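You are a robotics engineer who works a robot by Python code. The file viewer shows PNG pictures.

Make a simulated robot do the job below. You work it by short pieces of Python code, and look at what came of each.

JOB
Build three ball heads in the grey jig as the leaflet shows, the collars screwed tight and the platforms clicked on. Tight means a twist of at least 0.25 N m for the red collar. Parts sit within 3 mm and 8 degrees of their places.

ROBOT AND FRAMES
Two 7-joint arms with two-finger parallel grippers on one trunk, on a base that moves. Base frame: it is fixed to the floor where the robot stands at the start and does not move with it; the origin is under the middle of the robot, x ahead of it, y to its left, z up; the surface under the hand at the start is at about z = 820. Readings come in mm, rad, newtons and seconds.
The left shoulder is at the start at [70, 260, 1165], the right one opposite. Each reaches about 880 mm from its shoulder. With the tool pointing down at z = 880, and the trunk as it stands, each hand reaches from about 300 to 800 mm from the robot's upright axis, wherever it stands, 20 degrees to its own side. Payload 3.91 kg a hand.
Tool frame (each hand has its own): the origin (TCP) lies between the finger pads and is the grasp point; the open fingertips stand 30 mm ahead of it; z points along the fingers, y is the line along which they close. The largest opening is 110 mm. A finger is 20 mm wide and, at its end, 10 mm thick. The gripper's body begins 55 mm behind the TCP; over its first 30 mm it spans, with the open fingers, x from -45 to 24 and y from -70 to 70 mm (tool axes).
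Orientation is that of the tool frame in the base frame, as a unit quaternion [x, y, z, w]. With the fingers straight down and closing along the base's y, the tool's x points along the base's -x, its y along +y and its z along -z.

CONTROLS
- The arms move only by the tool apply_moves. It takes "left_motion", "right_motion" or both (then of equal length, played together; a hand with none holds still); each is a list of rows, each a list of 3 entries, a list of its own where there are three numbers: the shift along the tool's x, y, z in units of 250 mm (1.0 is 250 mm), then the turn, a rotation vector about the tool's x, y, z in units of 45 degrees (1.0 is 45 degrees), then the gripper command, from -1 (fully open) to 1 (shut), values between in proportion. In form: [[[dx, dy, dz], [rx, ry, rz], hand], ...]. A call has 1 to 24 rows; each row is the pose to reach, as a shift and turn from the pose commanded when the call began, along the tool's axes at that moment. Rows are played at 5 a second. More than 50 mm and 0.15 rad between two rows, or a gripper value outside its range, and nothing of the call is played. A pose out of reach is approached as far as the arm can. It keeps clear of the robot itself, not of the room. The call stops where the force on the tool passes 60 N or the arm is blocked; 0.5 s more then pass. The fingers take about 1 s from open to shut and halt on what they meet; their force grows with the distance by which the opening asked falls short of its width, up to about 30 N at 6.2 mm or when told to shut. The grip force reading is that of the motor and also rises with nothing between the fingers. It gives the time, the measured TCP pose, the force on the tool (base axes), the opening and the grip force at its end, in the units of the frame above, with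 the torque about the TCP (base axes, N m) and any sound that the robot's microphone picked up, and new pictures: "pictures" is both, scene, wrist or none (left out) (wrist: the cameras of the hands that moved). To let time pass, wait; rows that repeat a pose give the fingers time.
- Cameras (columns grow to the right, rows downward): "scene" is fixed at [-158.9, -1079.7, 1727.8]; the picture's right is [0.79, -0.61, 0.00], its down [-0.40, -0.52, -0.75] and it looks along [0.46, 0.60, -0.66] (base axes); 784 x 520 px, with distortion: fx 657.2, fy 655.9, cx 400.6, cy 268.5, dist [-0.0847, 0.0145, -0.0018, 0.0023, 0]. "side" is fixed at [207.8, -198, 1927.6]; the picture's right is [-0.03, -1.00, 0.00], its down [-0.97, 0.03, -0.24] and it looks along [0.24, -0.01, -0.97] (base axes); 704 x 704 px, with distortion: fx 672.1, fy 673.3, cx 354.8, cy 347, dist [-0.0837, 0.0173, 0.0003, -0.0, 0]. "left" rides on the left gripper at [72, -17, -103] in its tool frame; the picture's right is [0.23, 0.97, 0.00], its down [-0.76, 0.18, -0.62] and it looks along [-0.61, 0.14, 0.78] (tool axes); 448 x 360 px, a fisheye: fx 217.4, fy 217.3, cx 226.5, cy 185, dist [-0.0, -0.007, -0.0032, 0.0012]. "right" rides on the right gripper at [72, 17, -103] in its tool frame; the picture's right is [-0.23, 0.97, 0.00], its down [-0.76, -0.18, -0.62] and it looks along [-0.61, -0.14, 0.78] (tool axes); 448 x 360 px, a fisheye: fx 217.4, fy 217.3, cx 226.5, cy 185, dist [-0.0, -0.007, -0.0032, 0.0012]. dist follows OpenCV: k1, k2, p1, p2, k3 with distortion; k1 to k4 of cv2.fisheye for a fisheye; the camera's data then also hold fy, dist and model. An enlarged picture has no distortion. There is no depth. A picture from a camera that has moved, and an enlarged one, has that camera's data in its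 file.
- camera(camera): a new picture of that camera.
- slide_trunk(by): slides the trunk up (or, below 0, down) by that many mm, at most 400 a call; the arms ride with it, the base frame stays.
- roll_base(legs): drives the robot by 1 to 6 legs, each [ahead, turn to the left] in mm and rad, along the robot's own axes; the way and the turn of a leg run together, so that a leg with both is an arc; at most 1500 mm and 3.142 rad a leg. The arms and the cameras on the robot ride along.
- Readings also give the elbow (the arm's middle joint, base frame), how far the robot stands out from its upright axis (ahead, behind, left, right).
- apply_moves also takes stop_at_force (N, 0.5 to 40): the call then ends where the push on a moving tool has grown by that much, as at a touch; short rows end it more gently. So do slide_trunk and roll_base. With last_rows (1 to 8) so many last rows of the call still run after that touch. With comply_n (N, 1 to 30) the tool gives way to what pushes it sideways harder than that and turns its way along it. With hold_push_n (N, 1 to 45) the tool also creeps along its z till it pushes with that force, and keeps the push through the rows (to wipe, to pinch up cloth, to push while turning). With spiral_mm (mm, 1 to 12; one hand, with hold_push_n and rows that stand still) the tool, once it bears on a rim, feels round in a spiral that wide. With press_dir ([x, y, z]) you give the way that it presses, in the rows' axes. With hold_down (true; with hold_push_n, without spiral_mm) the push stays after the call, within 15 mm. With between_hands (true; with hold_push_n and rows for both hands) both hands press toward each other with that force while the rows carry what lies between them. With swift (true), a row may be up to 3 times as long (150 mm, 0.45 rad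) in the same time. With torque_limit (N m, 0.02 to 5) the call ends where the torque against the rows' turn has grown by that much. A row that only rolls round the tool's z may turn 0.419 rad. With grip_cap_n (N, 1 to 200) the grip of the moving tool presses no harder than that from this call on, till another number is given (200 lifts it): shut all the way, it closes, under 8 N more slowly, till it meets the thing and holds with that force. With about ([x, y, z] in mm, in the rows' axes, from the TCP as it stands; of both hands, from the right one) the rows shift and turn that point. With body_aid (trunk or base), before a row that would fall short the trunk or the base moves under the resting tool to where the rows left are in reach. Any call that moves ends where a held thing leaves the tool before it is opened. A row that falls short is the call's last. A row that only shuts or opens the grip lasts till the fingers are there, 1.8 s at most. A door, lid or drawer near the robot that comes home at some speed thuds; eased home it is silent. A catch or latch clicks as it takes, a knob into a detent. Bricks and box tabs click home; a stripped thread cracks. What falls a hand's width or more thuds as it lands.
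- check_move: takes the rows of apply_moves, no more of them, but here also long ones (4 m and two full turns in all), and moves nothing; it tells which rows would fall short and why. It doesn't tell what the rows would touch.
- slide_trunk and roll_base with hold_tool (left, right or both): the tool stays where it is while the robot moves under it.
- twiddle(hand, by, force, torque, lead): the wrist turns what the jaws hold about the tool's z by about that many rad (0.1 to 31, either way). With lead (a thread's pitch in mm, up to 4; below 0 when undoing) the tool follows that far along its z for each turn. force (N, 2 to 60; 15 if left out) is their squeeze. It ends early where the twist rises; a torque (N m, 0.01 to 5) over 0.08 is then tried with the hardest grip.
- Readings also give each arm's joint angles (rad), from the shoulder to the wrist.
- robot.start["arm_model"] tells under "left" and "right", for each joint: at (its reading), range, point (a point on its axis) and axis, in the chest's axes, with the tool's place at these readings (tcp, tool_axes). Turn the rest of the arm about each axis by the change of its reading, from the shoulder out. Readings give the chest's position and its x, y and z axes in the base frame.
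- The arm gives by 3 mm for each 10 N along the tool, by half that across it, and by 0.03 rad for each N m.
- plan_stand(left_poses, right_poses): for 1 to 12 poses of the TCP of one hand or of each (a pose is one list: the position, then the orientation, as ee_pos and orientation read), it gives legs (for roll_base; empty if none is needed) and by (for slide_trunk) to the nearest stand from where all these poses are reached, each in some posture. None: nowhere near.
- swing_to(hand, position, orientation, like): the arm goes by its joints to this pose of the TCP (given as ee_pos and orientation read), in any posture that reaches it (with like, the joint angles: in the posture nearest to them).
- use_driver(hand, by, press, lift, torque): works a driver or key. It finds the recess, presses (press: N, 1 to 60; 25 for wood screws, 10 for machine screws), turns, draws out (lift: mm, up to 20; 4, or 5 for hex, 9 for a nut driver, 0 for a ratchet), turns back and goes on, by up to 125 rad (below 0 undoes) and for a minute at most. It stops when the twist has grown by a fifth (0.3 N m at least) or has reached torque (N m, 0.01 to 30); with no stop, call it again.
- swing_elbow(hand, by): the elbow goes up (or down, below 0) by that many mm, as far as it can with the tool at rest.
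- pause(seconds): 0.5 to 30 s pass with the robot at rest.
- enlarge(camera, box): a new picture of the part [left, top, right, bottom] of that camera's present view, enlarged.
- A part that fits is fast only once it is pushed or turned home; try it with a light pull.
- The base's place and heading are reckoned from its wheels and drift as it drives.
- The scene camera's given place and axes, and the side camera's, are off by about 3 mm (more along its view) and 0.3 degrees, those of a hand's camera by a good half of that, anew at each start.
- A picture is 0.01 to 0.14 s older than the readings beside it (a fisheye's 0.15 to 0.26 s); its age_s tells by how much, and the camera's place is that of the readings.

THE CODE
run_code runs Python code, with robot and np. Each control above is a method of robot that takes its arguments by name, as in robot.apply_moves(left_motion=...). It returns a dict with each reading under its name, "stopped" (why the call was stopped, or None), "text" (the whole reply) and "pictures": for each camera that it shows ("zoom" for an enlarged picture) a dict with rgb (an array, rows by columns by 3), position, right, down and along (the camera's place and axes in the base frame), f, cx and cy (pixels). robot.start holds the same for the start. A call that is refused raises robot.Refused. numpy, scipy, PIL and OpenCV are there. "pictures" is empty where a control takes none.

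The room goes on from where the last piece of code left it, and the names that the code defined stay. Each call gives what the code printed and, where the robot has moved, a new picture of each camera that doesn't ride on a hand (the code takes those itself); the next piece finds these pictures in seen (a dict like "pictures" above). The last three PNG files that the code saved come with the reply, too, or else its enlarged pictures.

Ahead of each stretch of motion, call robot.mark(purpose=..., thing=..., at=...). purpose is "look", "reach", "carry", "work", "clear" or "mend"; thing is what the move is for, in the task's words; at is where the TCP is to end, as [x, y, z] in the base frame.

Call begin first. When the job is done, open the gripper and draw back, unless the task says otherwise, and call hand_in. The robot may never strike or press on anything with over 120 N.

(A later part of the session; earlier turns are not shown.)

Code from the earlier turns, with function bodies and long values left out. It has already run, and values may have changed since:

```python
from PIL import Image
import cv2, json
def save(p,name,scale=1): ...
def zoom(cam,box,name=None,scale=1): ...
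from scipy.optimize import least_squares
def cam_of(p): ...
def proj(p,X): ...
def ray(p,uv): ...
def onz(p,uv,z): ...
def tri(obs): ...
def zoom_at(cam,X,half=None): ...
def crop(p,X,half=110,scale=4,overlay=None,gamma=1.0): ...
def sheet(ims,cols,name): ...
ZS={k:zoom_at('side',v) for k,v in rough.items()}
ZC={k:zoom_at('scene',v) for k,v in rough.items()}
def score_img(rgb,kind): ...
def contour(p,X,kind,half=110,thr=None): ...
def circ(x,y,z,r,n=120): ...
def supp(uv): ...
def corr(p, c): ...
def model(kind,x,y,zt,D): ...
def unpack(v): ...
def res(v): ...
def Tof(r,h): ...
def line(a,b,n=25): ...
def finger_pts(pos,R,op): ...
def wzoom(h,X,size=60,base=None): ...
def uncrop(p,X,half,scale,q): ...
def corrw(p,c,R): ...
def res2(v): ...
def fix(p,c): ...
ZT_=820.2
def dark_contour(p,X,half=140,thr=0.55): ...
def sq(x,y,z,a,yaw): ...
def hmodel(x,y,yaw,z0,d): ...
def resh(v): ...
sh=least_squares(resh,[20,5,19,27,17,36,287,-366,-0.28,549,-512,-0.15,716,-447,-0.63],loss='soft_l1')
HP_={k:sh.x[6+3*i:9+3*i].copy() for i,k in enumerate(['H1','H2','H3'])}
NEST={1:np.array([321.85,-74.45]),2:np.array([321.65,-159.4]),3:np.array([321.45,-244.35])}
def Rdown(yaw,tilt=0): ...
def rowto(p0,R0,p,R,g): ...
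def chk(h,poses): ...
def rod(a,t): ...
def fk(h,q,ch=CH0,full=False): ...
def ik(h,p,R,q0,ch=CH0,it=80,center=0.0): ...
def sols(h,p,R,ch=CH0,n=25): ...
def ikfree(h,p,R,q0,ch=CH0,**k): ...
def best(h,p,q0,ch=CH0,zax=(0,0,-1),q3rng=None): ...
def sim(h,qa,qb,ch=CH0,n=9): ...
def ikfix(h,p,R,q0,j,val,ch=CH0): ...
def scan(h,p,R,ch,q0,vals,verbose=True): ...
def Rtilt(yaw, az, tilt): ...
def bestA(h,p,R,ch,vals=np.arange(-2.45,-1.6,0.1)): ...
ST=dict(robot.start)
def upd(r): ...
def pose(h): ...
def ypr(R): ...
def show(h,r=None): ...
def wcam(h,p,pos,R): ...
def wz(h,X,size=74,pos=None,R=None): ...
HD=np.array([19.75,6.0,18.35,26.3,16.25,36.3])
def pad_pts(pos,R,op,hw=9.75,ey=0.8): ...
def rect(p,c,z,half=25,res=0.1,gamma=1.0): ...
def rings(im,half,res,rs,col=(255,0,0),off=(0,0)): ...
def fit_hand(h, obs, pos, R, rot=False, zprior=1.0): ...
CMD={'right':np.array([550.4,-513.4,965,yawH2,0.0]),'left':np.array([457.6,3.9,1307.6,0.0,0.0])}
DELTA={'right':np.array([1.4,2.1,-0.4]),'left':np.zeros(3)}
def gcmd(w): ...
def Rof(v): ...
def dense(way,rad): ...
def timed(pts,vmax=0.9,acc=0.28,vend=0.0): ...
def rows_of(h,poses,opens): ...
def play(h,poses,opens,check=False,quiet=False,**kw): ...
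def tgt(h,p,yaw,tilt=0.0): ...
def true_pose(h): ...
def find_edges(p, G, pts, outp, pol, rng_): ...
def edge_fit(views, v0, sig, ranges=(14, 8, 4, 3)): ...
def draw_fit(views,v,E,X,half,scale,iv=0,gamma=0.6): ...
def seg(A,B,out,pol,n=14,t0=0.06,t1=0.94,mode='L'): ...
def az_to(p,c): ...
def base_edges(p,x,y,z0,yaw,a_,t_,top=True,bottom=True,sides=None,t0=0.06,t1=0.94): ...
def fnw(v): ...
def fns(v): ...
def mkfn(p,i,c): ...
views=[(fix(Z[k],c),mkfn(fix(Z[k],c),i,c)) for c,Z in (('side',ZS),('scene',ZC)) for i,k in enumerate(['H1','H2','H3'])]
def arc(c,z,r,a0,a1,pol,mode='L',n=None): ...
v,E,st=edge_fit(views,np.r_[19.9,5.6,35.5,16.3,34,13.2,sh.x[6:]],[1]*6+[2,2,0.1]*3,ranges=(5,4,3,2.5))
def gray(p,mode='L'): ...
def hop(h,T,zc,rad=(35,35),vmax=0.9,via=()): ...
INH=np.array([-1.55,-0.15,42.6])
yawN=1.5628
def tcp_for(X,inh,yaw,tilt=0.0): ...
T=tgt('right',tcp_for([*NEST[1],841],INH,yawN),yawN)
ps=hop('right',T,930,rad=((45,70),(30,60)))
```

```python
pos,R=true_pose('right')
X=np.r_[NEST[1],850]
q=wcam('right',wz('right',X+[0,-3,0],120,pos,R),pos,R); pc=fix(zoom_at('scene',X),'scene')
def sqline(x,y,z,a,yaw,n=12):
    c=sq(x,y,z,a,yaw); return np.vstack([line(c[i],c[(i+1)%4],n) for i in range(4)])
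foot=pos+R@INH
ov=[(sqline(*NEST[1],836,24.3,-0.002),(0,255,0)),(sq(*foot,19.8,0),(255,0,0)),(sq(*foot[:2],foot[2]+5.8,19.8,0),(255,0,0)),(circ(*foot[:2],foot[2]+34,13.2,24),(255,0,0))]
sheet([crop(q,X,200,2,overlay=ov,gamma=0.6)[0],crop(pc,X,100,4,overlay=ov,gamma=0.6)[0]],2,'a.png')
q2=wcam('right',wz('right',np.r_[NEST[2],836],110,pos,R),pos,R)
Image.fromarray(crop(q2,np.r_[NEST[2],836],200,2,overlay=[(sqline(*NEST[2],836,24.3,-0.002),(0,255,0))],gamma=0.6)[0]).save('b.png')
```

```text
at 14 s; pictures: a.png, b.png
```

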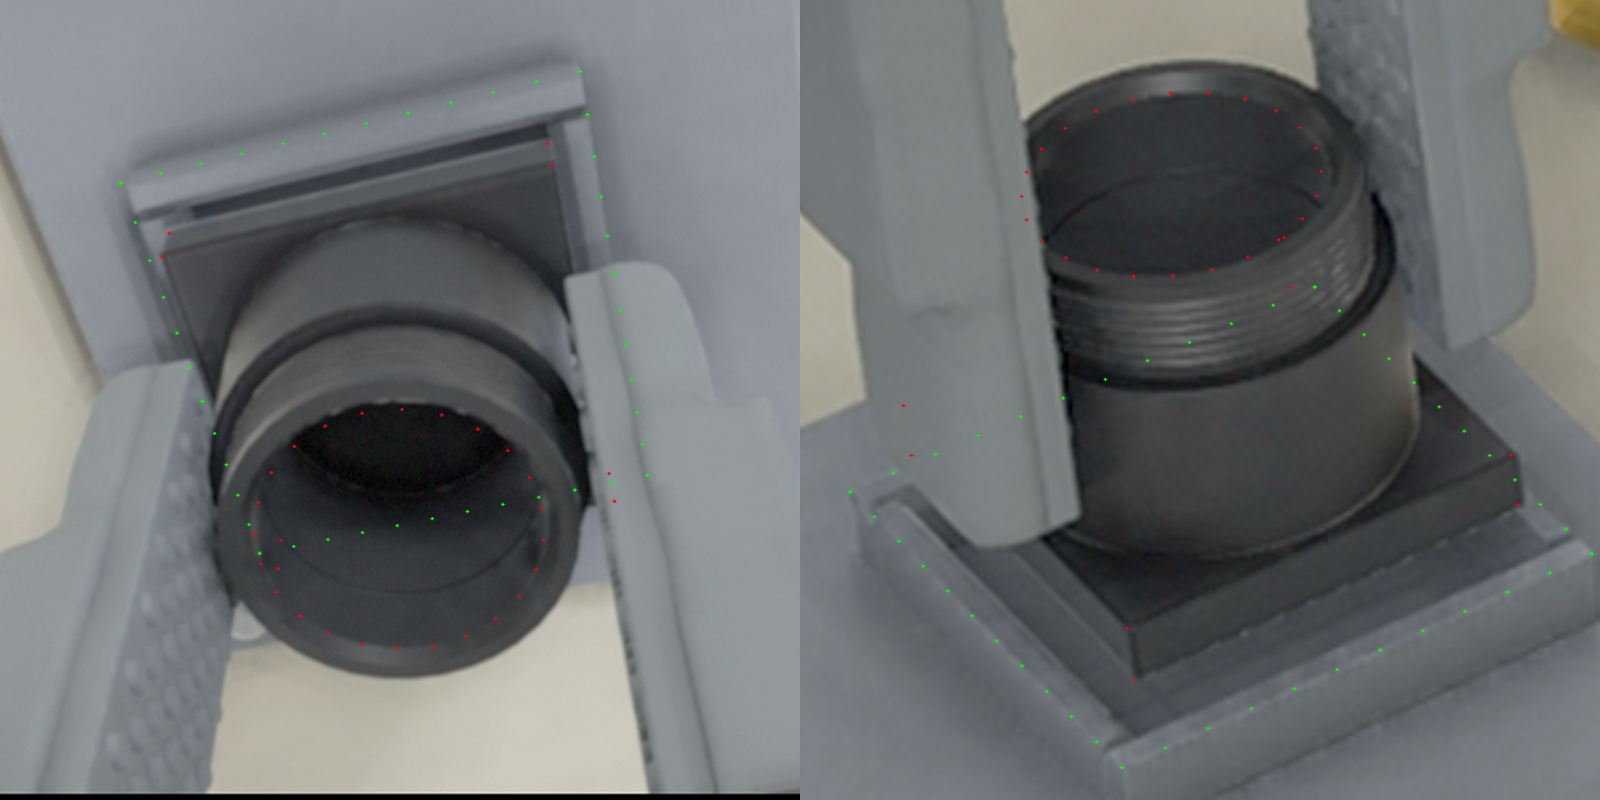

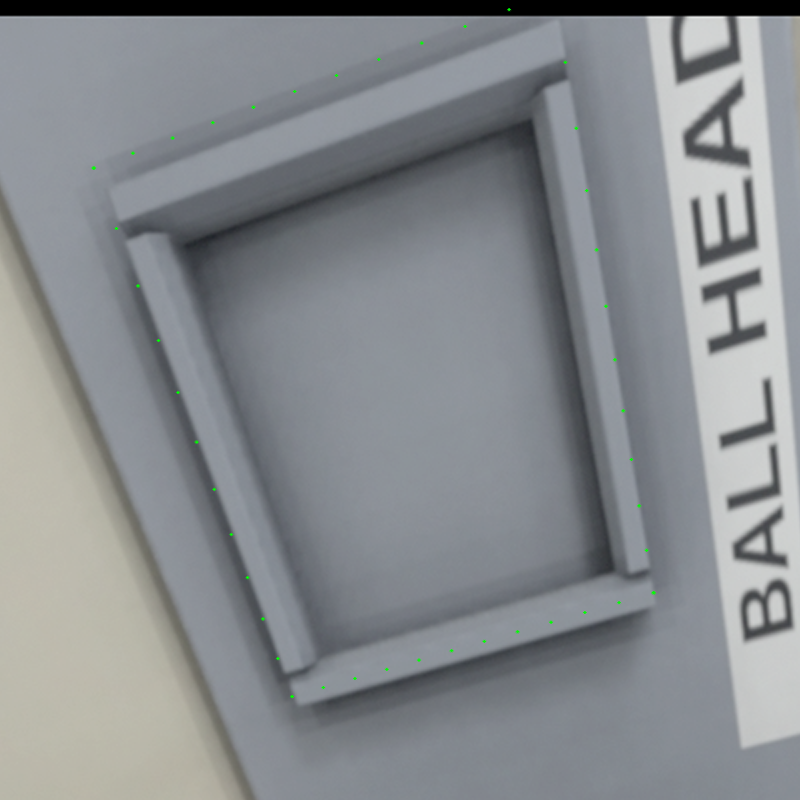

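```python
def pnp_shift(obs,rotsig=0.15):
    def f(v):
        out=[(proj(corr(p,v),X_)[0]-uv)/0.8 for p,X_,uv in obs]
        return np.concatenate(out+[v[:3]/3,v[3:]/rotsig])
    s=least_squares(f,np.zeros(6)); return s.x,(s.fun[:-6]*0.8).round(1)
c2=sq(*NEST[2],836.1,24.3,-0.002); c1=sq(*NEST[1],836.1,24.3,-0.002)  # (+,+),(+,-),(-,-),(-,+)
o=[(q2,c2[i],uncrop(q2,np.r_[NEST[2],836],200,2,uv)) for i,uv in ((1,(109,186)),(2,(558,18)),(3,(655,603)),(0,(297,705)))]
o+=[(q,c1[i],uncrop(q,X,200,2,uv)) for i,uv in ((1,(127,189)),(2,(580,78)))]
dv,rs=pnp_shift(o); print(dv.round(2),rs)
def hfit(q,pc,foot,yaw,sig=(2,2,1,0.03)):
    def fw(v):
        az=az_to(q,v); return base_edges(q,v[0],v[1],v[2],v[3],19.8,5.7)+[arc(v,v[2]+35,16.35,az+140,az+220,1),arc(v,v[2]+33.8,13.25,az-180,az+180,1)]
    def fs(v):
        az=az_to(pc,v); T_=sq(v[0],v[1],v[2]+5.7,19.8,v[3]); B=sq(*v[:3],19.8,v[3])
        return [seg(T_[1],T_[2],[0,-1,0],0),seg(B[1],B[2],[0,-1,0],1),seg(T_[1],T_[0],[1,0,0],1,n=6,t1=0.35),seg(B[2],B[3],[-1,0,0],1,n=6,t1=0.35),arc(v,v[2]+35,16.35,az+130,az+200,1),arc(v,v[2]+33.8,13.25,az+100,az+220,1)]
    out=[]
    for vw in ([(q,fw)],[(pc,fs)],[(q,fw),(pc,fs)]):
        v,E,st=edge_fit(vw,[*foot,yaw],sig,ranges=(8,5,3)); print('  foot',v.round(3),st); out.append(v)
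    sheet([draw_fit(vw,v,E,v[:3]+[0,0,14],200,2,0),draw_fit(vw,v,E,v[:3]+[0,0,14],100,4,1)],2,'a.png')
    return out
o_=hfit(corr(q,dv),pc,foot,-0.002); print(NEST[1],foot)
```

```text
[ 0.14 -1.15  1.65 -0.05  0.02  0.09] [-1.2  0.7  0.3  0.   0.  -0.1  0.8 -0.6 -0.2 -0.6  0.4  0.4]
Traceback (most recent call last):
  File "code33", line 22, in <module>
    o_=hfit(corr(q,dv),pc,foot,-0.002); print(NEST[1],foot)
  File "code33", line 19, in hfit
    v,E,st=edge_fit(vw,[*foot,yaw],sig,ranges=(8,5,3)); print('  foot',v.round(3),st); out.append(v)
           ~~~~~~~~^^^^^^^^^^^^^^^^^^^^^^^^^^^^^^^^^^^
  File "code28", line 34, in edge_fit
    s=least_squares(f,v,loss='cauchy',f_scale=max(rg/5,0.7)); v=s.x
  File "code28", line 33, in f
    return np.concatenate([((proj(views[iv][0],cur[iv][ic][0])-uv)*n).sum(1)[ok] for iv,ic,uv,n,ok in E]+[(x-v0)/sig])
                             ~~~~~~~~~~~~~~~~~~~~~~~~~~~~~~~~~^~~
ValueError: operands could not be broadcast together with shapes (14,2) (6,2)
at 14 s; pictures: none, as the robot has not moved
```

```python
def hfit(q,pc,foot,yaw,sig=(2,2,1,0.03)):
    def fw(v):
        az=az_to(q,v); T_=sq(v[0],v[1],v[2]+5.7,19.8,v[3]); B=sq(*v[:3],19.8,v[3])
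        cam=q['position'][:2]-foot[:2]; T0=sq(0,0,0,1,yaw)
        i=int(np.argmax([(T0[j]+T0[(j+1)%4])[:2]@cam for j in range(4)])); j=(i+1)%4; nr=(T0[i]+T0[j])/2; tn=(T0[i]-T0[j])/2
        return [seg(T_[i],T_[j],nr,0),seg(T_[i],T_[i-1],tn,1,n=6,t0=0.03,t1=0.25),seg(T_[j],T_[(j+1)%4],-tn,1,n=6,t0=0.03,t1=0.25),arc(v,v[2]+35,16.35,az+140,az+220,1),arc(v,v[2]+33.8,13.25,az-180,az+180,1)]
    def fs(v):
        az=az_to(pc,v); T_=sq(v[0],v[1],v[2]+5.7,19.8,v[3]); B=sq(*v[:3],19.8,v[3])
        return [seg(T_[1],T_[2],[0,-1,0],0),seg(B[1],B[2],[0,-1,0],1),seg(T_[1],T_[0],[1,0,0],1,n=6,t1=0.35),seg(B[2],B[3],[-1,0,0],1,n=6,t1=0.35),arc(v,v[2]+35,16.35,az+130,az+200,1),arc(v,v[2]+33.8,13.25,az+100,az+220,1)]
    out=[]
    for vw in ([(q,fw)],[(pc,fs)],[(q,fw),(pc,fs)]):
        v,E,st=edge_fit(vw,[*foot,yaw],sig,ranges=(8,5,3)); print('  foot',v.round(3),st); out.append(v)
    sheet([draw_fit(vw,v,E,v[:3]+[0,0,14],200,2,0),draw_fit(vw,v,E,v[:3]+[0,0,14],100,4,1)],2,'a.png')
    return out
o_=hfit(corr(q,dv),pc,foot+dv[:3],-0.002); print(NEST[1],foot)
```

```text
foot [321.704 -76.514 843.348  -0.002] (102, 0.68, 0.75)
  foot [321.594 -76.252 842.349   0.003] (77, 0.11, 0.94)
  foot [321.703 -76.029 842.216  -0.001] (180, 0.35, 0.74)
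[321.85 -74.45] [321.85 -74.45 841.  ]
at 14 s; pictures: a.png
```

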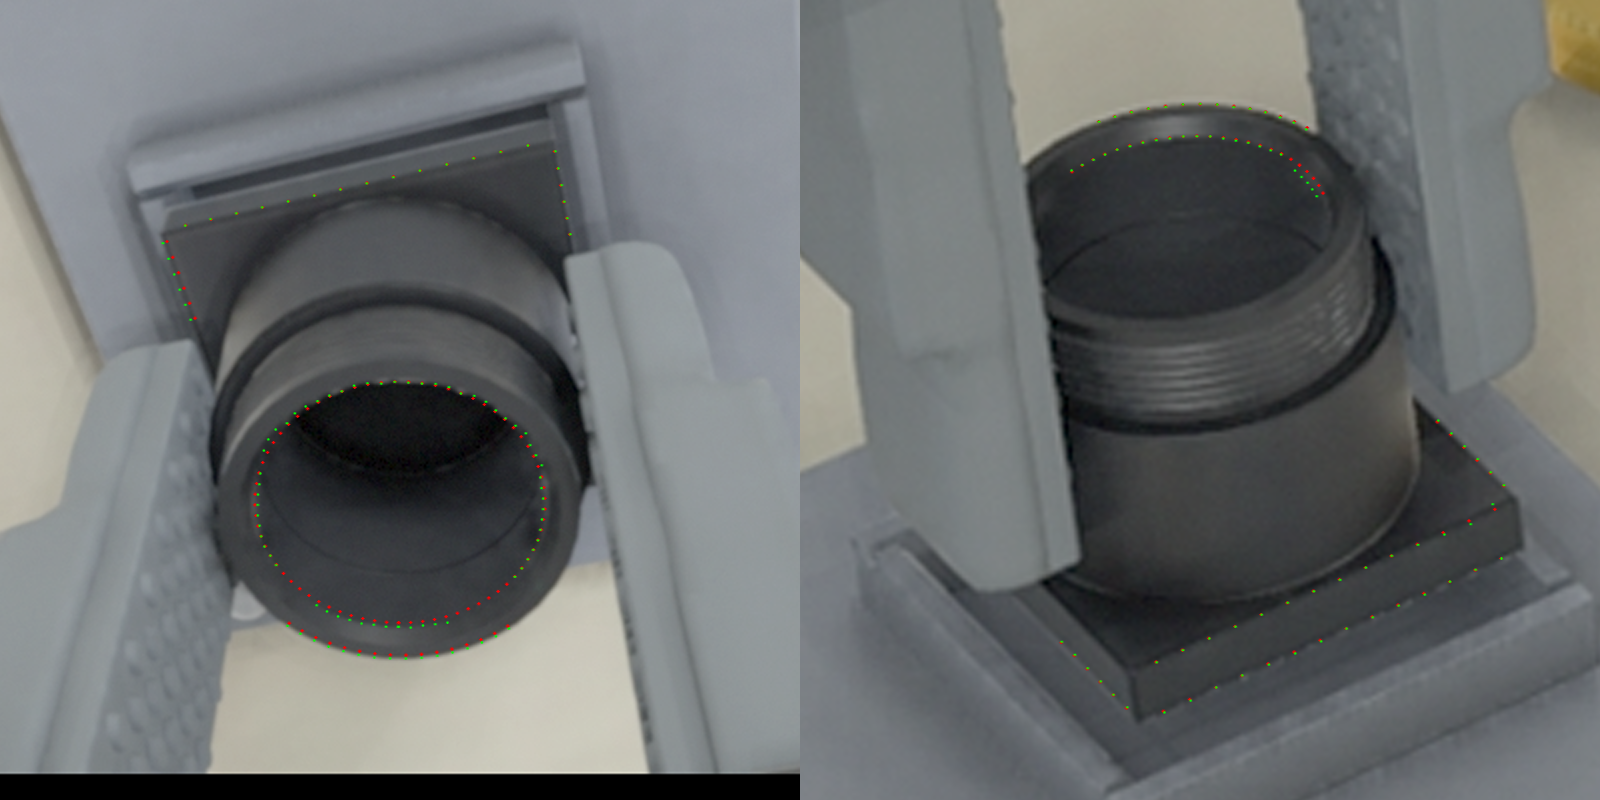

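```python
DELTA['right']=DELTA['right']+np.array([0.1,-1.15,1.5])
A=CMD['right'].copy(); d=np.array([0.15,1.55,0,0,0])
ps=[A+d+[0,0,-dz,0,0] for dz in (3,7,11,14,15.2)]
robot.mark(purpose='carry',thing='black housing',at=ps[-1][:3].tolist())
r=play('right',ps,0,stop_at_force=12)
X=np.r_[NEST[1],845]; pos,R=true_pose('right')
q=wcam('right',wz('right',X+[0,-3,0],120,pos,R),pos,R); pc=fix(zoom_at('scene',X),'scene')
o_=hfit(q,pc,np.r_[NEST[1],828.2],-0.002)
```

```text
right t 15.2 p [319.2 -75.5 870.8] yaw/lean (1.5623, array([-0.0014,  0.0014])) F [0.1, -0.4, 4.4] T [-0.04, 0.04, 0.02] op 35.9 gf 18.1 q [ 1.39  0.07 -2.06  2.09 -1.21 -0.4   2.  ] chest z 1302.3 stopped None
  >> right joints allow a turn about the tool's z of: [1.047, -5.061]
   rows 5 read-cmd [-1.2  1.   2. ]
  foot [321.803 -76.805 830.508  -0.002] (103, 0.74, 0.68)
  foot [322.116 -74.276 828.535   0.002] (61, 0.22, 0.85)
  foot [320.79  -76.924 830.932  -0.003] (167, 0.46, 0.72)
at 15 s; pictures: scene, side, a.png
```

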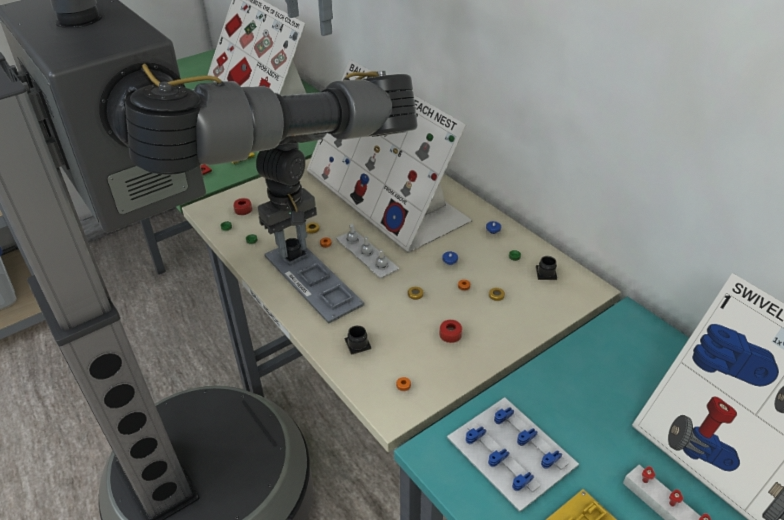

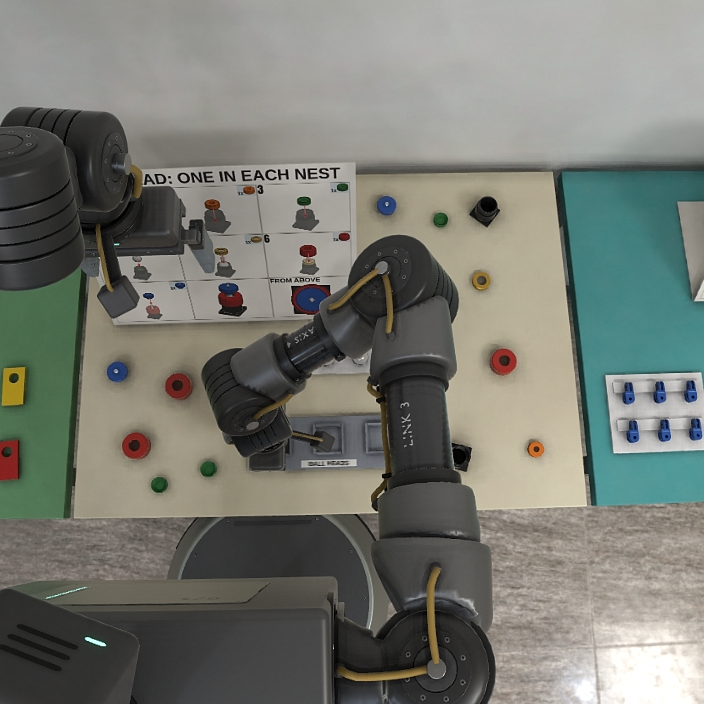

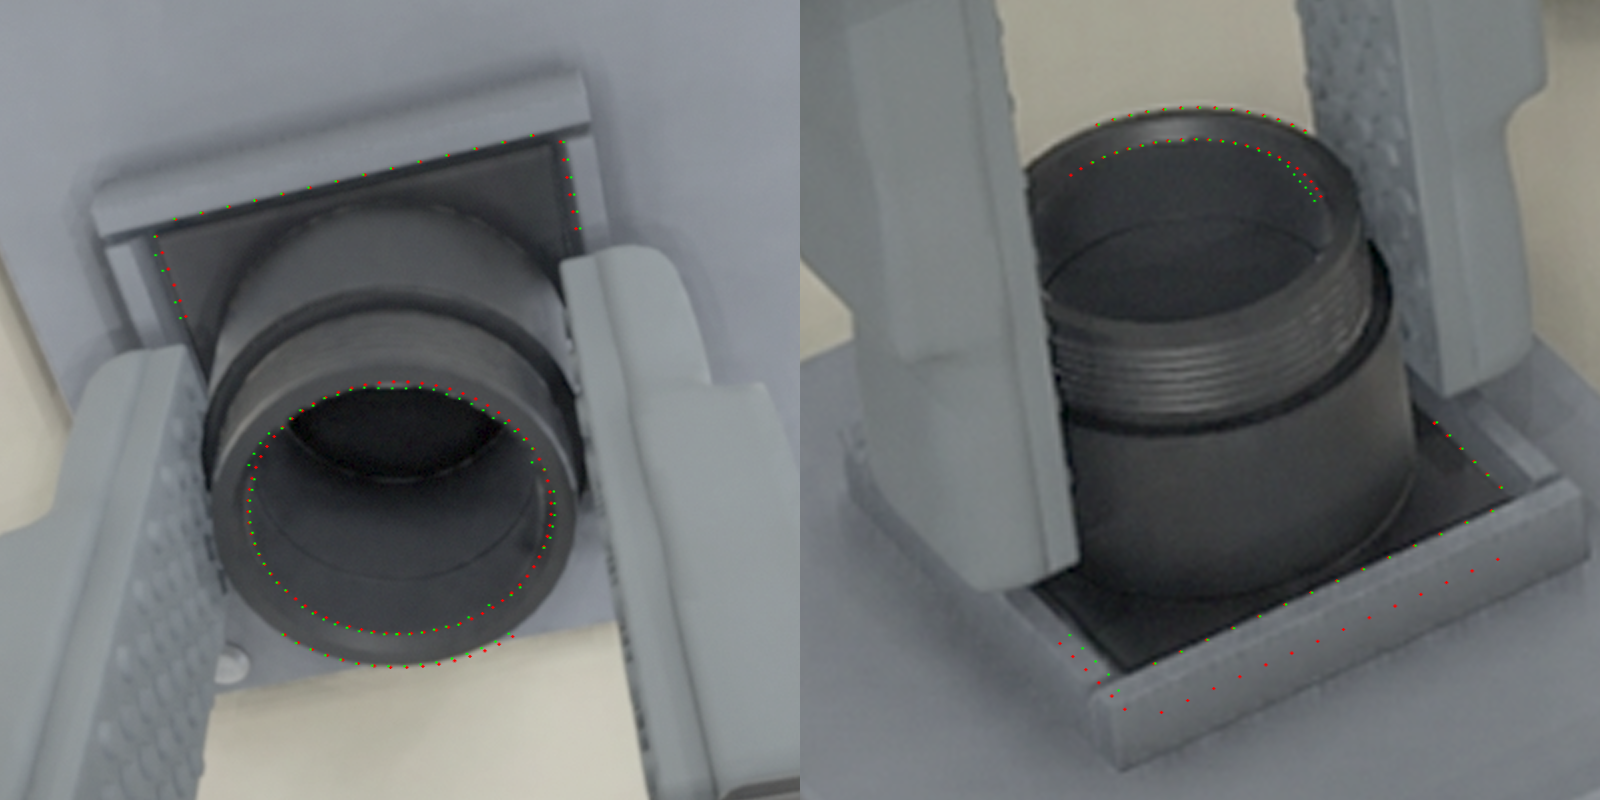

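```python
yg,tg_=2.65,0.31
Rg=Rdown(yg,tg_); print(Rg[:,2])
T=tgt('right',np.r_[HP_['H3'][:2],840.5]-25*Rg[:,2],yg,tg_); print(T)
CH=np.array(ST['chest position'])
print(bestA('right',T[:3],Rg,CH),bestA('right',T[:3]+[-15,10,55],Rg,CH),bestA('right',[322,-159,890],Rdown(yg+0.69-np.pi/2,tg_),CH),bestA('right',[322,-159,930],Rdown(yg+0.69-np.pi/2,tg_),CH))
A=CMD['right'].copy()
way=[A,np.r_[A[:2],925,A[3:]],[500,-320,925,2.15,0.17],np.r_[T[:3]-55*Rg[:,2],yg,tg_],T]
ps=timed(dense(way,[(30,60),100,(60,35)]),vmax=0.95); print(len(ps))
ps=[A]+list(ps)
print(robot.check_move(right_motion=rows_of('right',ps,[56]*len(ps)))['text'])
print(np.array(ps).round(1))
```

```text
[ 0.26893426 -0.14399699 -0.95233357]
[ 709.34060643 -443.40047502  863.20833925    2.65          0.31      ]
(array([ 1.35030622,  0.37409077, -2.15      ,  0.49650297, -0.81012699,  0.21500118, -0.69688568]), np.float64(0.41563000000000017)) (array([ 1.49348258,  0.52712963, -2.05      ,  0.87244015, -0.93131978,  0.02100235, -0.62746716]), np.float64(0.5156300000000003)) (array([ 1.58444485, -0.09419809, -2.35      ,  2.19161471, -1.18722164, -0.2836948 ,  2.03730653]), np.float64(0.21563)) (array([ 1.72703231, -0.12770284, -2.35      ,  2.28705297, -1.11130691, -0.21161775,  2.09267501]), np.float64(0.21563))
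18
every row is in reach
[[ 320.4  -76.5  868.8    1.6    0. ]
 [ 320.4  -76.5  876.4    1.6    0. ]
 [ 320.5  -76.6  896.7    1.6    0. ]
 [ 325.9  -84.   913.9    1.6    0. ]
 [ 341.3 -104.8  923.3    1.6    0. ]
 [ 365.5 -137.6  925.     1.7    0. ]
 [ 392.8 -174.7  925.     1.8    0.1]
 [ 420.2 -211.8  925.     1.9    0.1]
 [ 447.7 -248.8  925.     2.     0.1]
 [ 477.5 -283.9  924.6    2.1    0.1]
 [ 510.5 -316.1  923.8    2.2    0.2]
 [ 546.4 -345.   922.6    2.3    0.2]
 [ 584.8 -370.3  920.9    2.4    0.2]
 [ 624.4 -393.9  919.     2.5    0.3]
 [ 661.9 -416.1  915.8    2.6    0.3]
 [ 689.1 -432.1  904.4    2.6    0.3]
 [ 703.1 -440.   885.1    2.6    0.3]
 [ 707.7 -442.5  869.2    2.6    0.3]
 [ 709.3 -443.4  863.2    2.6    0.3]]
at 15 s; pictures: scene, side
```

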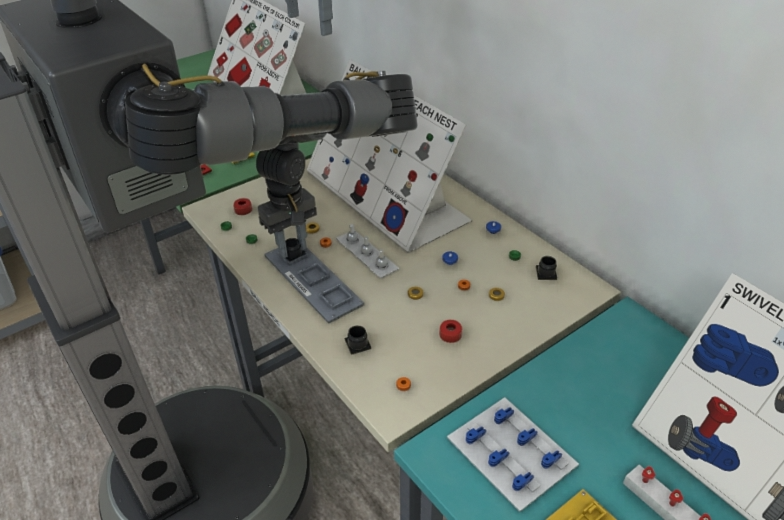

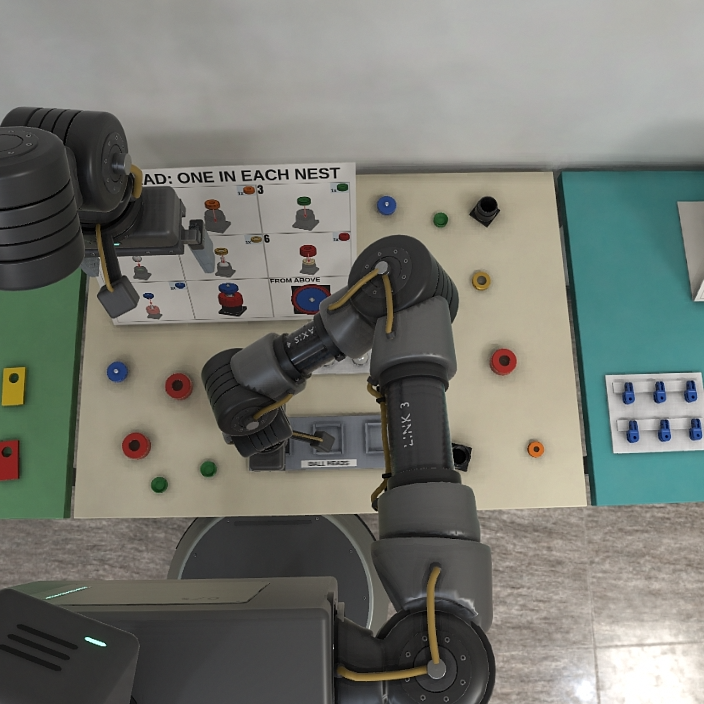

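```python
robot.mark(purpose='reach',thing='black housing',at=T[:3].tolist())
r=play('right',ps+[T],[58]*len(ps)+[0])
pos,R=true_pose('right'); X=np.r_[HP_['H3'][:2],838]
q=wcam('right',wz('right',X,115,pos,R),pos,R); pc=fix(zoom_at('scene',X),'scene')
hm=hmodel(*HP_['H3'],ZT_,HD); ov=[(hm[:8],(255,0,0)),(hm[8::4],(255,0,0)),(pad_pts(pos,R,36.7),(0,255,0))]
sheet([crop(q,X,200,2,overlay=ov,gamma=0.6)[0],crop(pc,X,100,4,overlay=ov,gamma=0.6)[0]],2,'a.png')
```

```text
right t 21.7 p [ 710.2 -441.8  862.8] yaw/lean (2.6494, array([ 0.2681, -0.1489])) F [0.5, 0.4, 0.3] T [-0.01, 0.04, 0.05] op 35.7 gf 17.8 q [ 1.38  0.38 -2.25  0.56 -0.76  0.24 -0.6 ] chest z 1302.9 stopped None
  >> right joints allow a turn about the tool's z of: [4.014, -2.618]
   rows 20 read-cmd [ 0.9  1.6 -0.4]
at 22 s; pictures: scene, side, a.png
```

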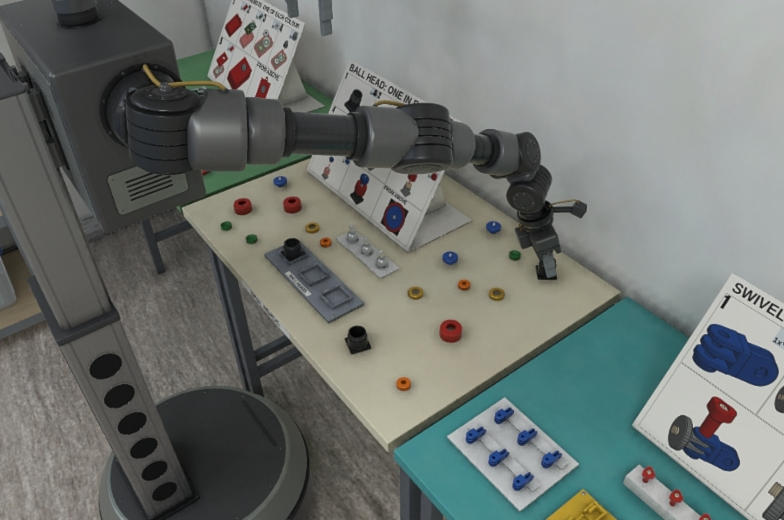

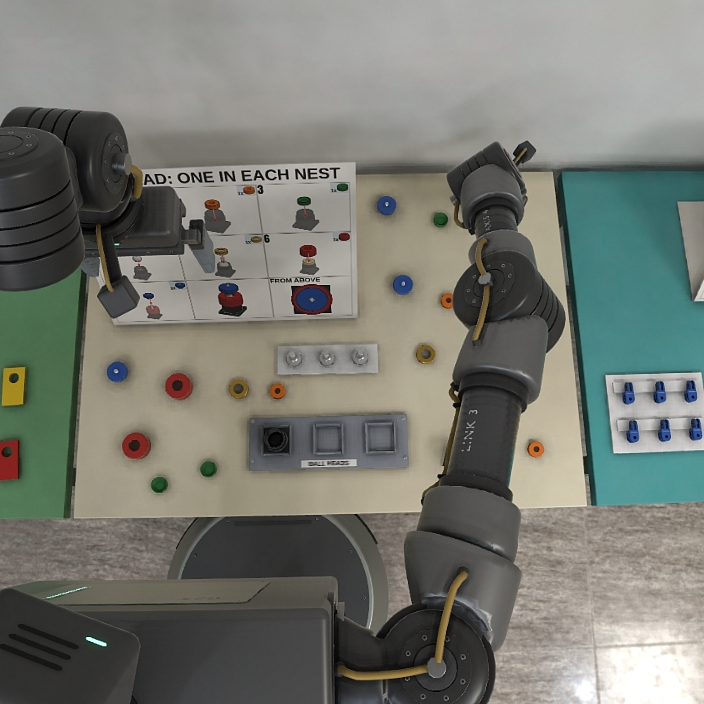

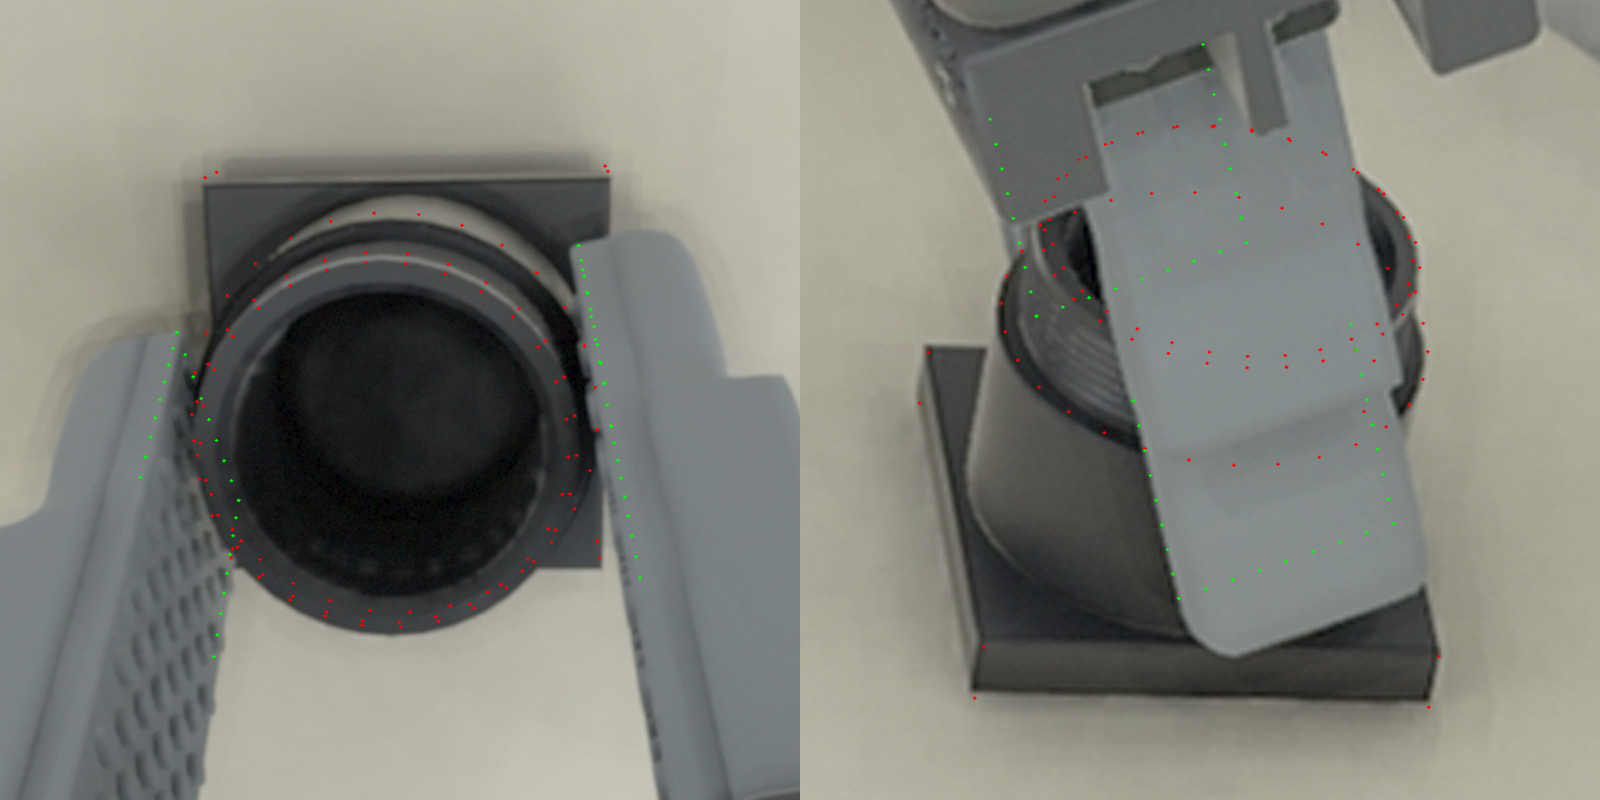

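```python
def fw(v):
    az=az_to(q,v); T_=sq(v[0],v[1],v[2]+5.7,v[4],v[3])
    return [seg(T_[0],T_[1],[0.77,-0.63,0],1),seg(T_[0],T_[3],[0.63,0.77,0],1,n=6,t0=0.03,t1=0.25),seg(T_[1],T_[2],[-0.63,-0.77,0],1,n=5,t0=0.02,t1=0.12),seg(T_[2],T_[3],[-0.77,0.63,0],1,n=5,t0=0.02,t1=0.12),seg(T_[2],T_[1],[-0.63,-0.77,0],1,n=5,t0=0.02,t1=0.15),arc(v,v[2]+35,v[5],az+140,az+220,1),arc(v,v[2]+33.8,v[6],az-180,az+180,1)]
vw=[(q,fw)]
v,E,st=edge_fit(vw,[*HP_['H3'][:2],ZT_,HP_['H3'][2],19.8,16.35,13.25],[2,2,0.7,0.03,0.2,0.3,0.3],ranges=(9,5,3)); print(v.round(3),st)
Image.fromarray(draw_fit(vw,v,E,v[:3]+[0,0,14],200,2,0)).save('a.png')
INH=R.T@(v[:3]-pos); yawN=yg+(-0.002-v[3])-np.pi/2; print(INH,yawN)
T=tgt('right',tcp_for([*NEST[2],841.5],INH,yawN,tg_),yawN,tg_)
A=CMD['right'].copy()
way=[A,A+[-14,6,60,0,0],[500,-320,925,(yg+yawN)/2-0.05,tg_],np.r_[T[:2],925,T[3:]],T]
ps=timed(dense(way,[(35,70),100,(60,28)]),vmax=0.95)
robot.mark(purpose='carry',thing='black housing',at=T[:3].tolist())
r=play('right',ps,0,check=True)
def nest_look(n,m):
    global q,pc,q2,X,foot,pos,R
    pos,R=true_pose('right'); X=np.r_[NEST[n],850]; foot=pos+R@INH
    q=wcam('right',wz('right',X+[0,-3,0],120,pos,R),pos,R); pc=fix(zoom_at('scene',X),'scene')
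    ov=[(sq(*NEST[n],836.1,24.3,-0.002),(0,255,0)),(sq(*foot,19.8,0),(255,0,0)),(sq(*foot[:2],foot[2]+5.8,19.8,0),(255,0,0)),(circ(*foot[:2],foot[2]+34,13.2,24),(255,0,0))]
    sheet([crop(q,X,200,2,overlay=ov,gamma=0.6)[0],crop(pc,X,100,4,overlay=ov,gamma=0.6)[0]],2,'b.png')
    if m:
        q2=wcam('right',wz('right',np.r_[NEST[m],836],110,pos,R),pos,R)
        Image.fromarray(crop(q2,np.r_[NEST[m],836],200,2,overlay=[(sq(*NEST[m],836.1,24.3,-0.002),(0,255,0))],gamma=0.6)[0]).save('c.png')
nest_look(2,3)
```

```text
[ 715.703 -443.532  810.739   -0.688   21.33    17.961   14.371] (123, 0.2, 0.92)
[-11.77336273  -1.34219779  52.47889071] 1.765536807748496
right t 25.4 p [ 317.3 -155.9  893.3] yaw/lean (1.7662, array([ 0.0575, -0.3005])) F [-0.7, 0.2, 0.0] T [-0.02, 0.0, 0.01] op 35.7 gf 17.9 q [ 1.57 -0.08 -2.3   2.21 -1.24 -0.28  2.06] chest z 1300.2 stopped None
  >> right joints allow a turn about the tool's z of: [0.873, -5.061]
   rows 16 read-cmd [-0.6  0.  -0.7]
at 25 s; pictures: scene, side, a.png, b.png, c.png
```

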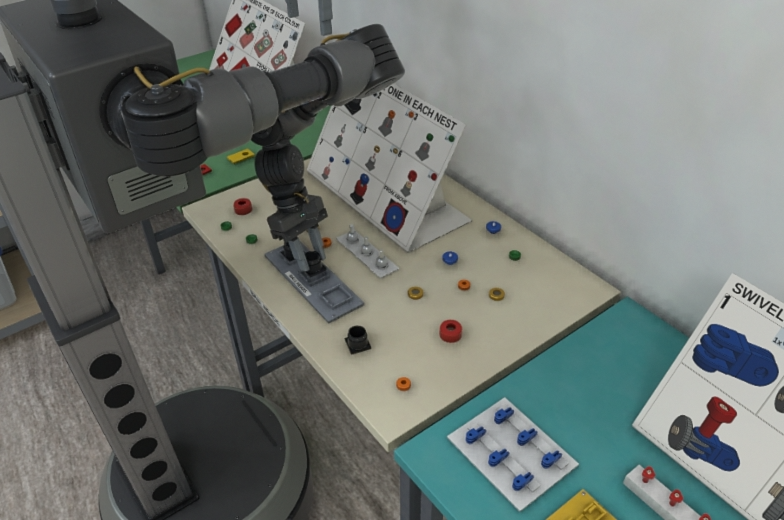

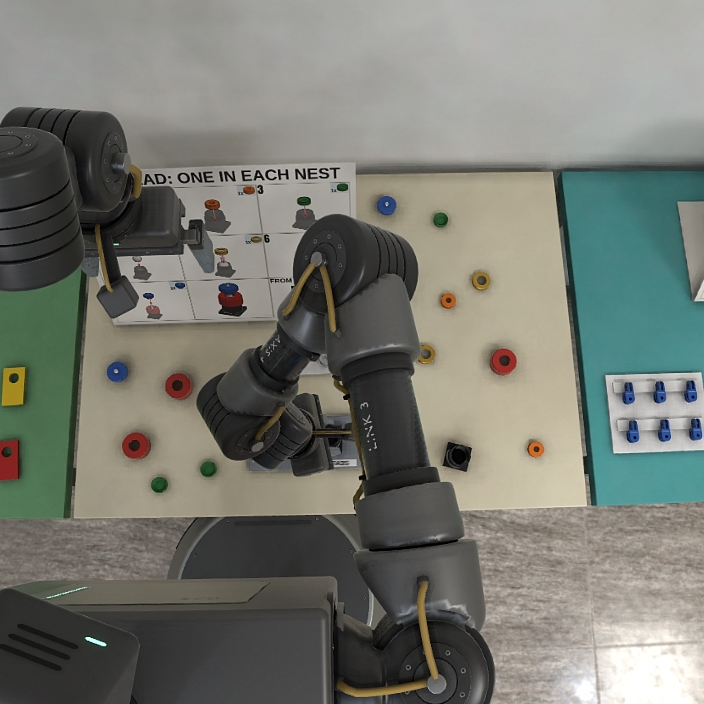

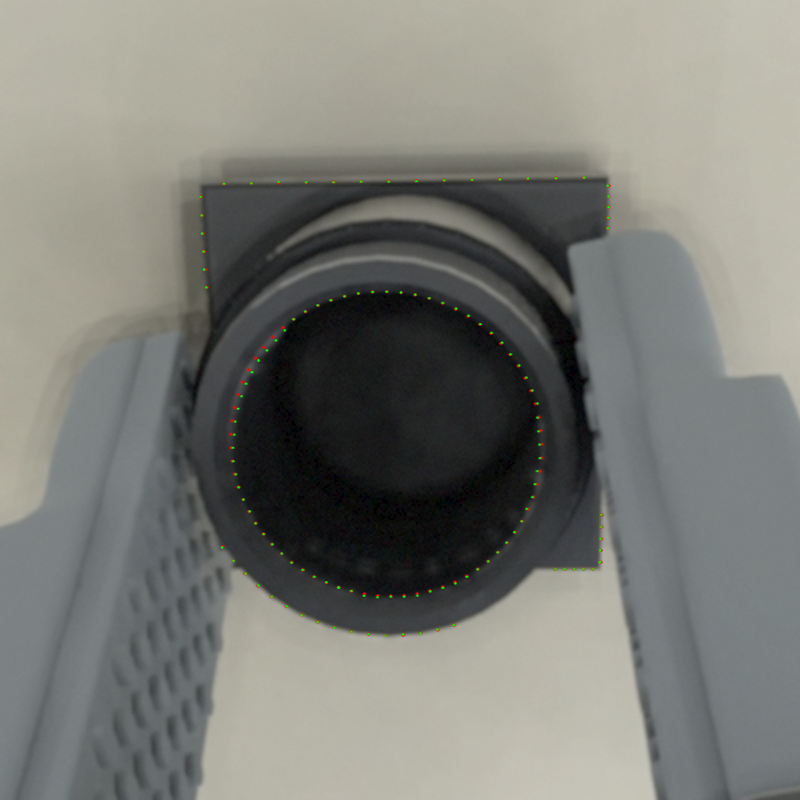

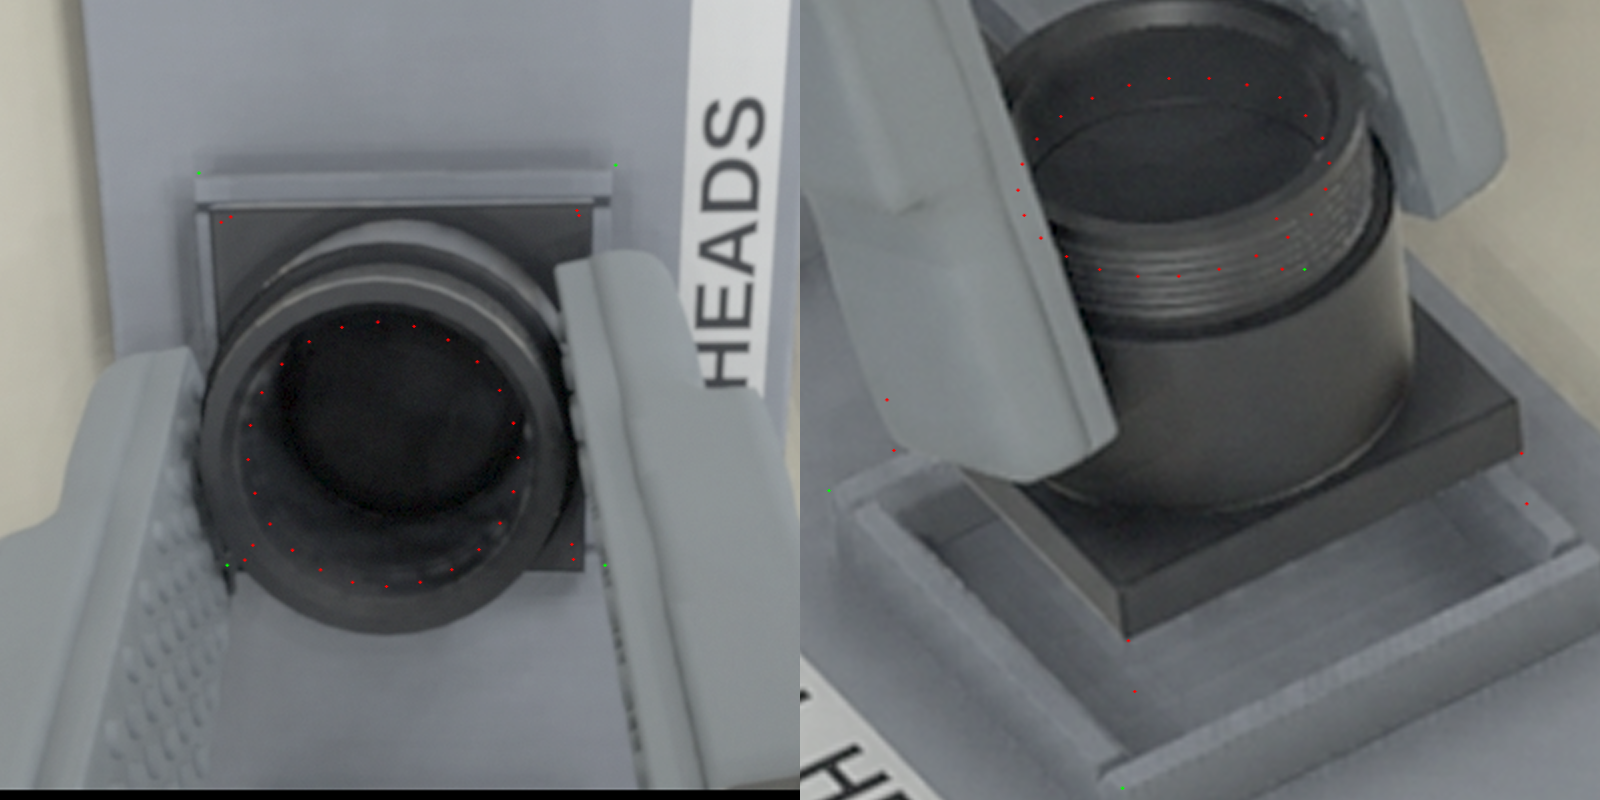

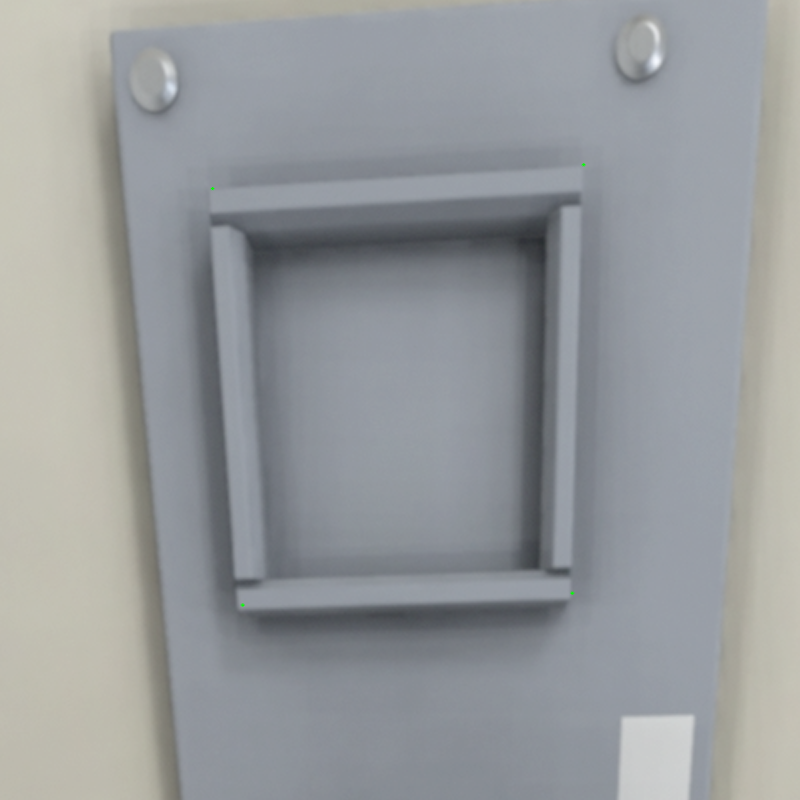

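```python
def edge_fit(views,v0,sig,ranges=(14,8,4,3),w=0.35):
    v=np.array(v0,float); v0=v.copy(); sig=np.array(sig,float); Gs={}
    for rg in ranges:
        E=[]
        for iv,(p,fn) in enumerate(views):
            for ic,(pts,outp,pol,mode) in enumerate(fn(v)):
                if (iv,mode) not in Gs: Gs[(iv,mode)]=gray(p,mode)
                E.append((iv,ic)+find_edges(p,Gs[(iv,mode)],pts,outp,pol,rg))
        def raw(x):
            cur=[fn(x) for p,fn in views]
            return np.concatenate([((proj(views[iv][0],cur[iv][ic][0])-uv)*n).sum(1)[ok] for iv,ic,uv,n,ok in E])
        c=max(rg/5,0.7)
        def f(x):
            r=raw(x); return np.r_[w*np.sign(r)*c*np.sqrt(np.log1p((r/c)**2)),(x-v0)/sig]
        v=least_squares(f,v,x_scale=sig).x
    r=raw(v)
    return v,E,(len(r),round(float(np.median(np.abs(r))),2),round(float((np.abs(r)<1.5).mean()),2))
c3=sq(*NEST[3],836.1,24.3,-0.002); c2=sq(*NEST[2],836.1,24.3,-0.002)
o=[(q2,c3[i],uncrop(q2,np.r_[NEST[3],836],200,2,uv)) for i,uv in ((1,(210,188)),(2,(582,166)),(3,(572,599)),(0,(238,610)))]
o+=[(q,c2[i],uncrop(q,X,200,2,uv)) for i,uv in ((1,(196,178)),(2,(612,170)))]
dv,rs=pnp_shift(o); print(dv.round(2),rs)
qq=corr(q,dv)
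ob=[(qq,i,5.7,uncrop(q,X,200,2,uv)) for i,uv in ((1,(212,208)),(2,(594,203)),(3,(585,571)))]+[(pc,i,z,uncrop(pc,X,100,4,(uv[0]-800,uv[1]))) for i,z,uv in ((2,5.7,(1121,588)),(1,5.7,(1518,401)),(2,0,(1126,638)),(1,0,(1523,452)))]
def f(v): return np.concatenate([proj(p,sq(v[0],v[1],v[2]+z,v[4],v[3])[i])[0]-uv for p,i,z,uv in ob])
s=least_squares(f,[*NEST[2],850,0,19.8]); print(s.x.round(3),s.fun.round(1))
# the seated housing in nest 1, seen from the side camera while the hand was away
print(NEST[2])
```

```text
[-0.18 -0.82 -1.05  0.06  0.02  0.07] [-0.4  0.8  0.2  0.2 -0.6 -1.2  0.7 -1.  -0.6  0.3  0.6  0.6]
[ 320.351 -162.148  850.245   -0.006   19.886] [-0.   0.1  0.3  0.3 -0.1 -0.4 -0.2  0.   0.2 -0.   0.1  0.1  0.2 -0.3]
[ 321.65 -159.4 ]
at 25 s; pictures: none, as the robot has not moved
```

```python
DELTA['right']=DELTA['right']+dv[:3]
A=CMD['right'].copy(); d=np.array([1.3,2.7,0,0.003,0])
ps=[A+d*f_+[0,0,-dz,0,0] for f_,dz in ((0.7,4),(1,9),(1,14),(1,18),(1,21.5),(1,23))]
robot.mark(purpose='carry',thing='black housing',at=ps[-1][:3].tolist())
r=play('right',ps,0,stop_at_force=12)
nest_look(2,0)
```

```text
right t 27.1 p [ 319.8 -152.4  873.2] yaw/lean (1.7648, array([ 0.0557, -0.2992])) F [-0.6, 0.6, 0.1] T [0.01, 0.03, 0.01] op 35.7 gf 17.9 q [ 1.52 -0.08 -2.33  2.14 -1.24 -0.31  2.02] chest z 1300.2 stopped None
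  >> right joints allow a turn about the tool's z of: [0.873, -5.061]
   rows 6 read-cmd [0.6 0.8 2.2]
at 27 s; pictures: scene, side, b.png
```

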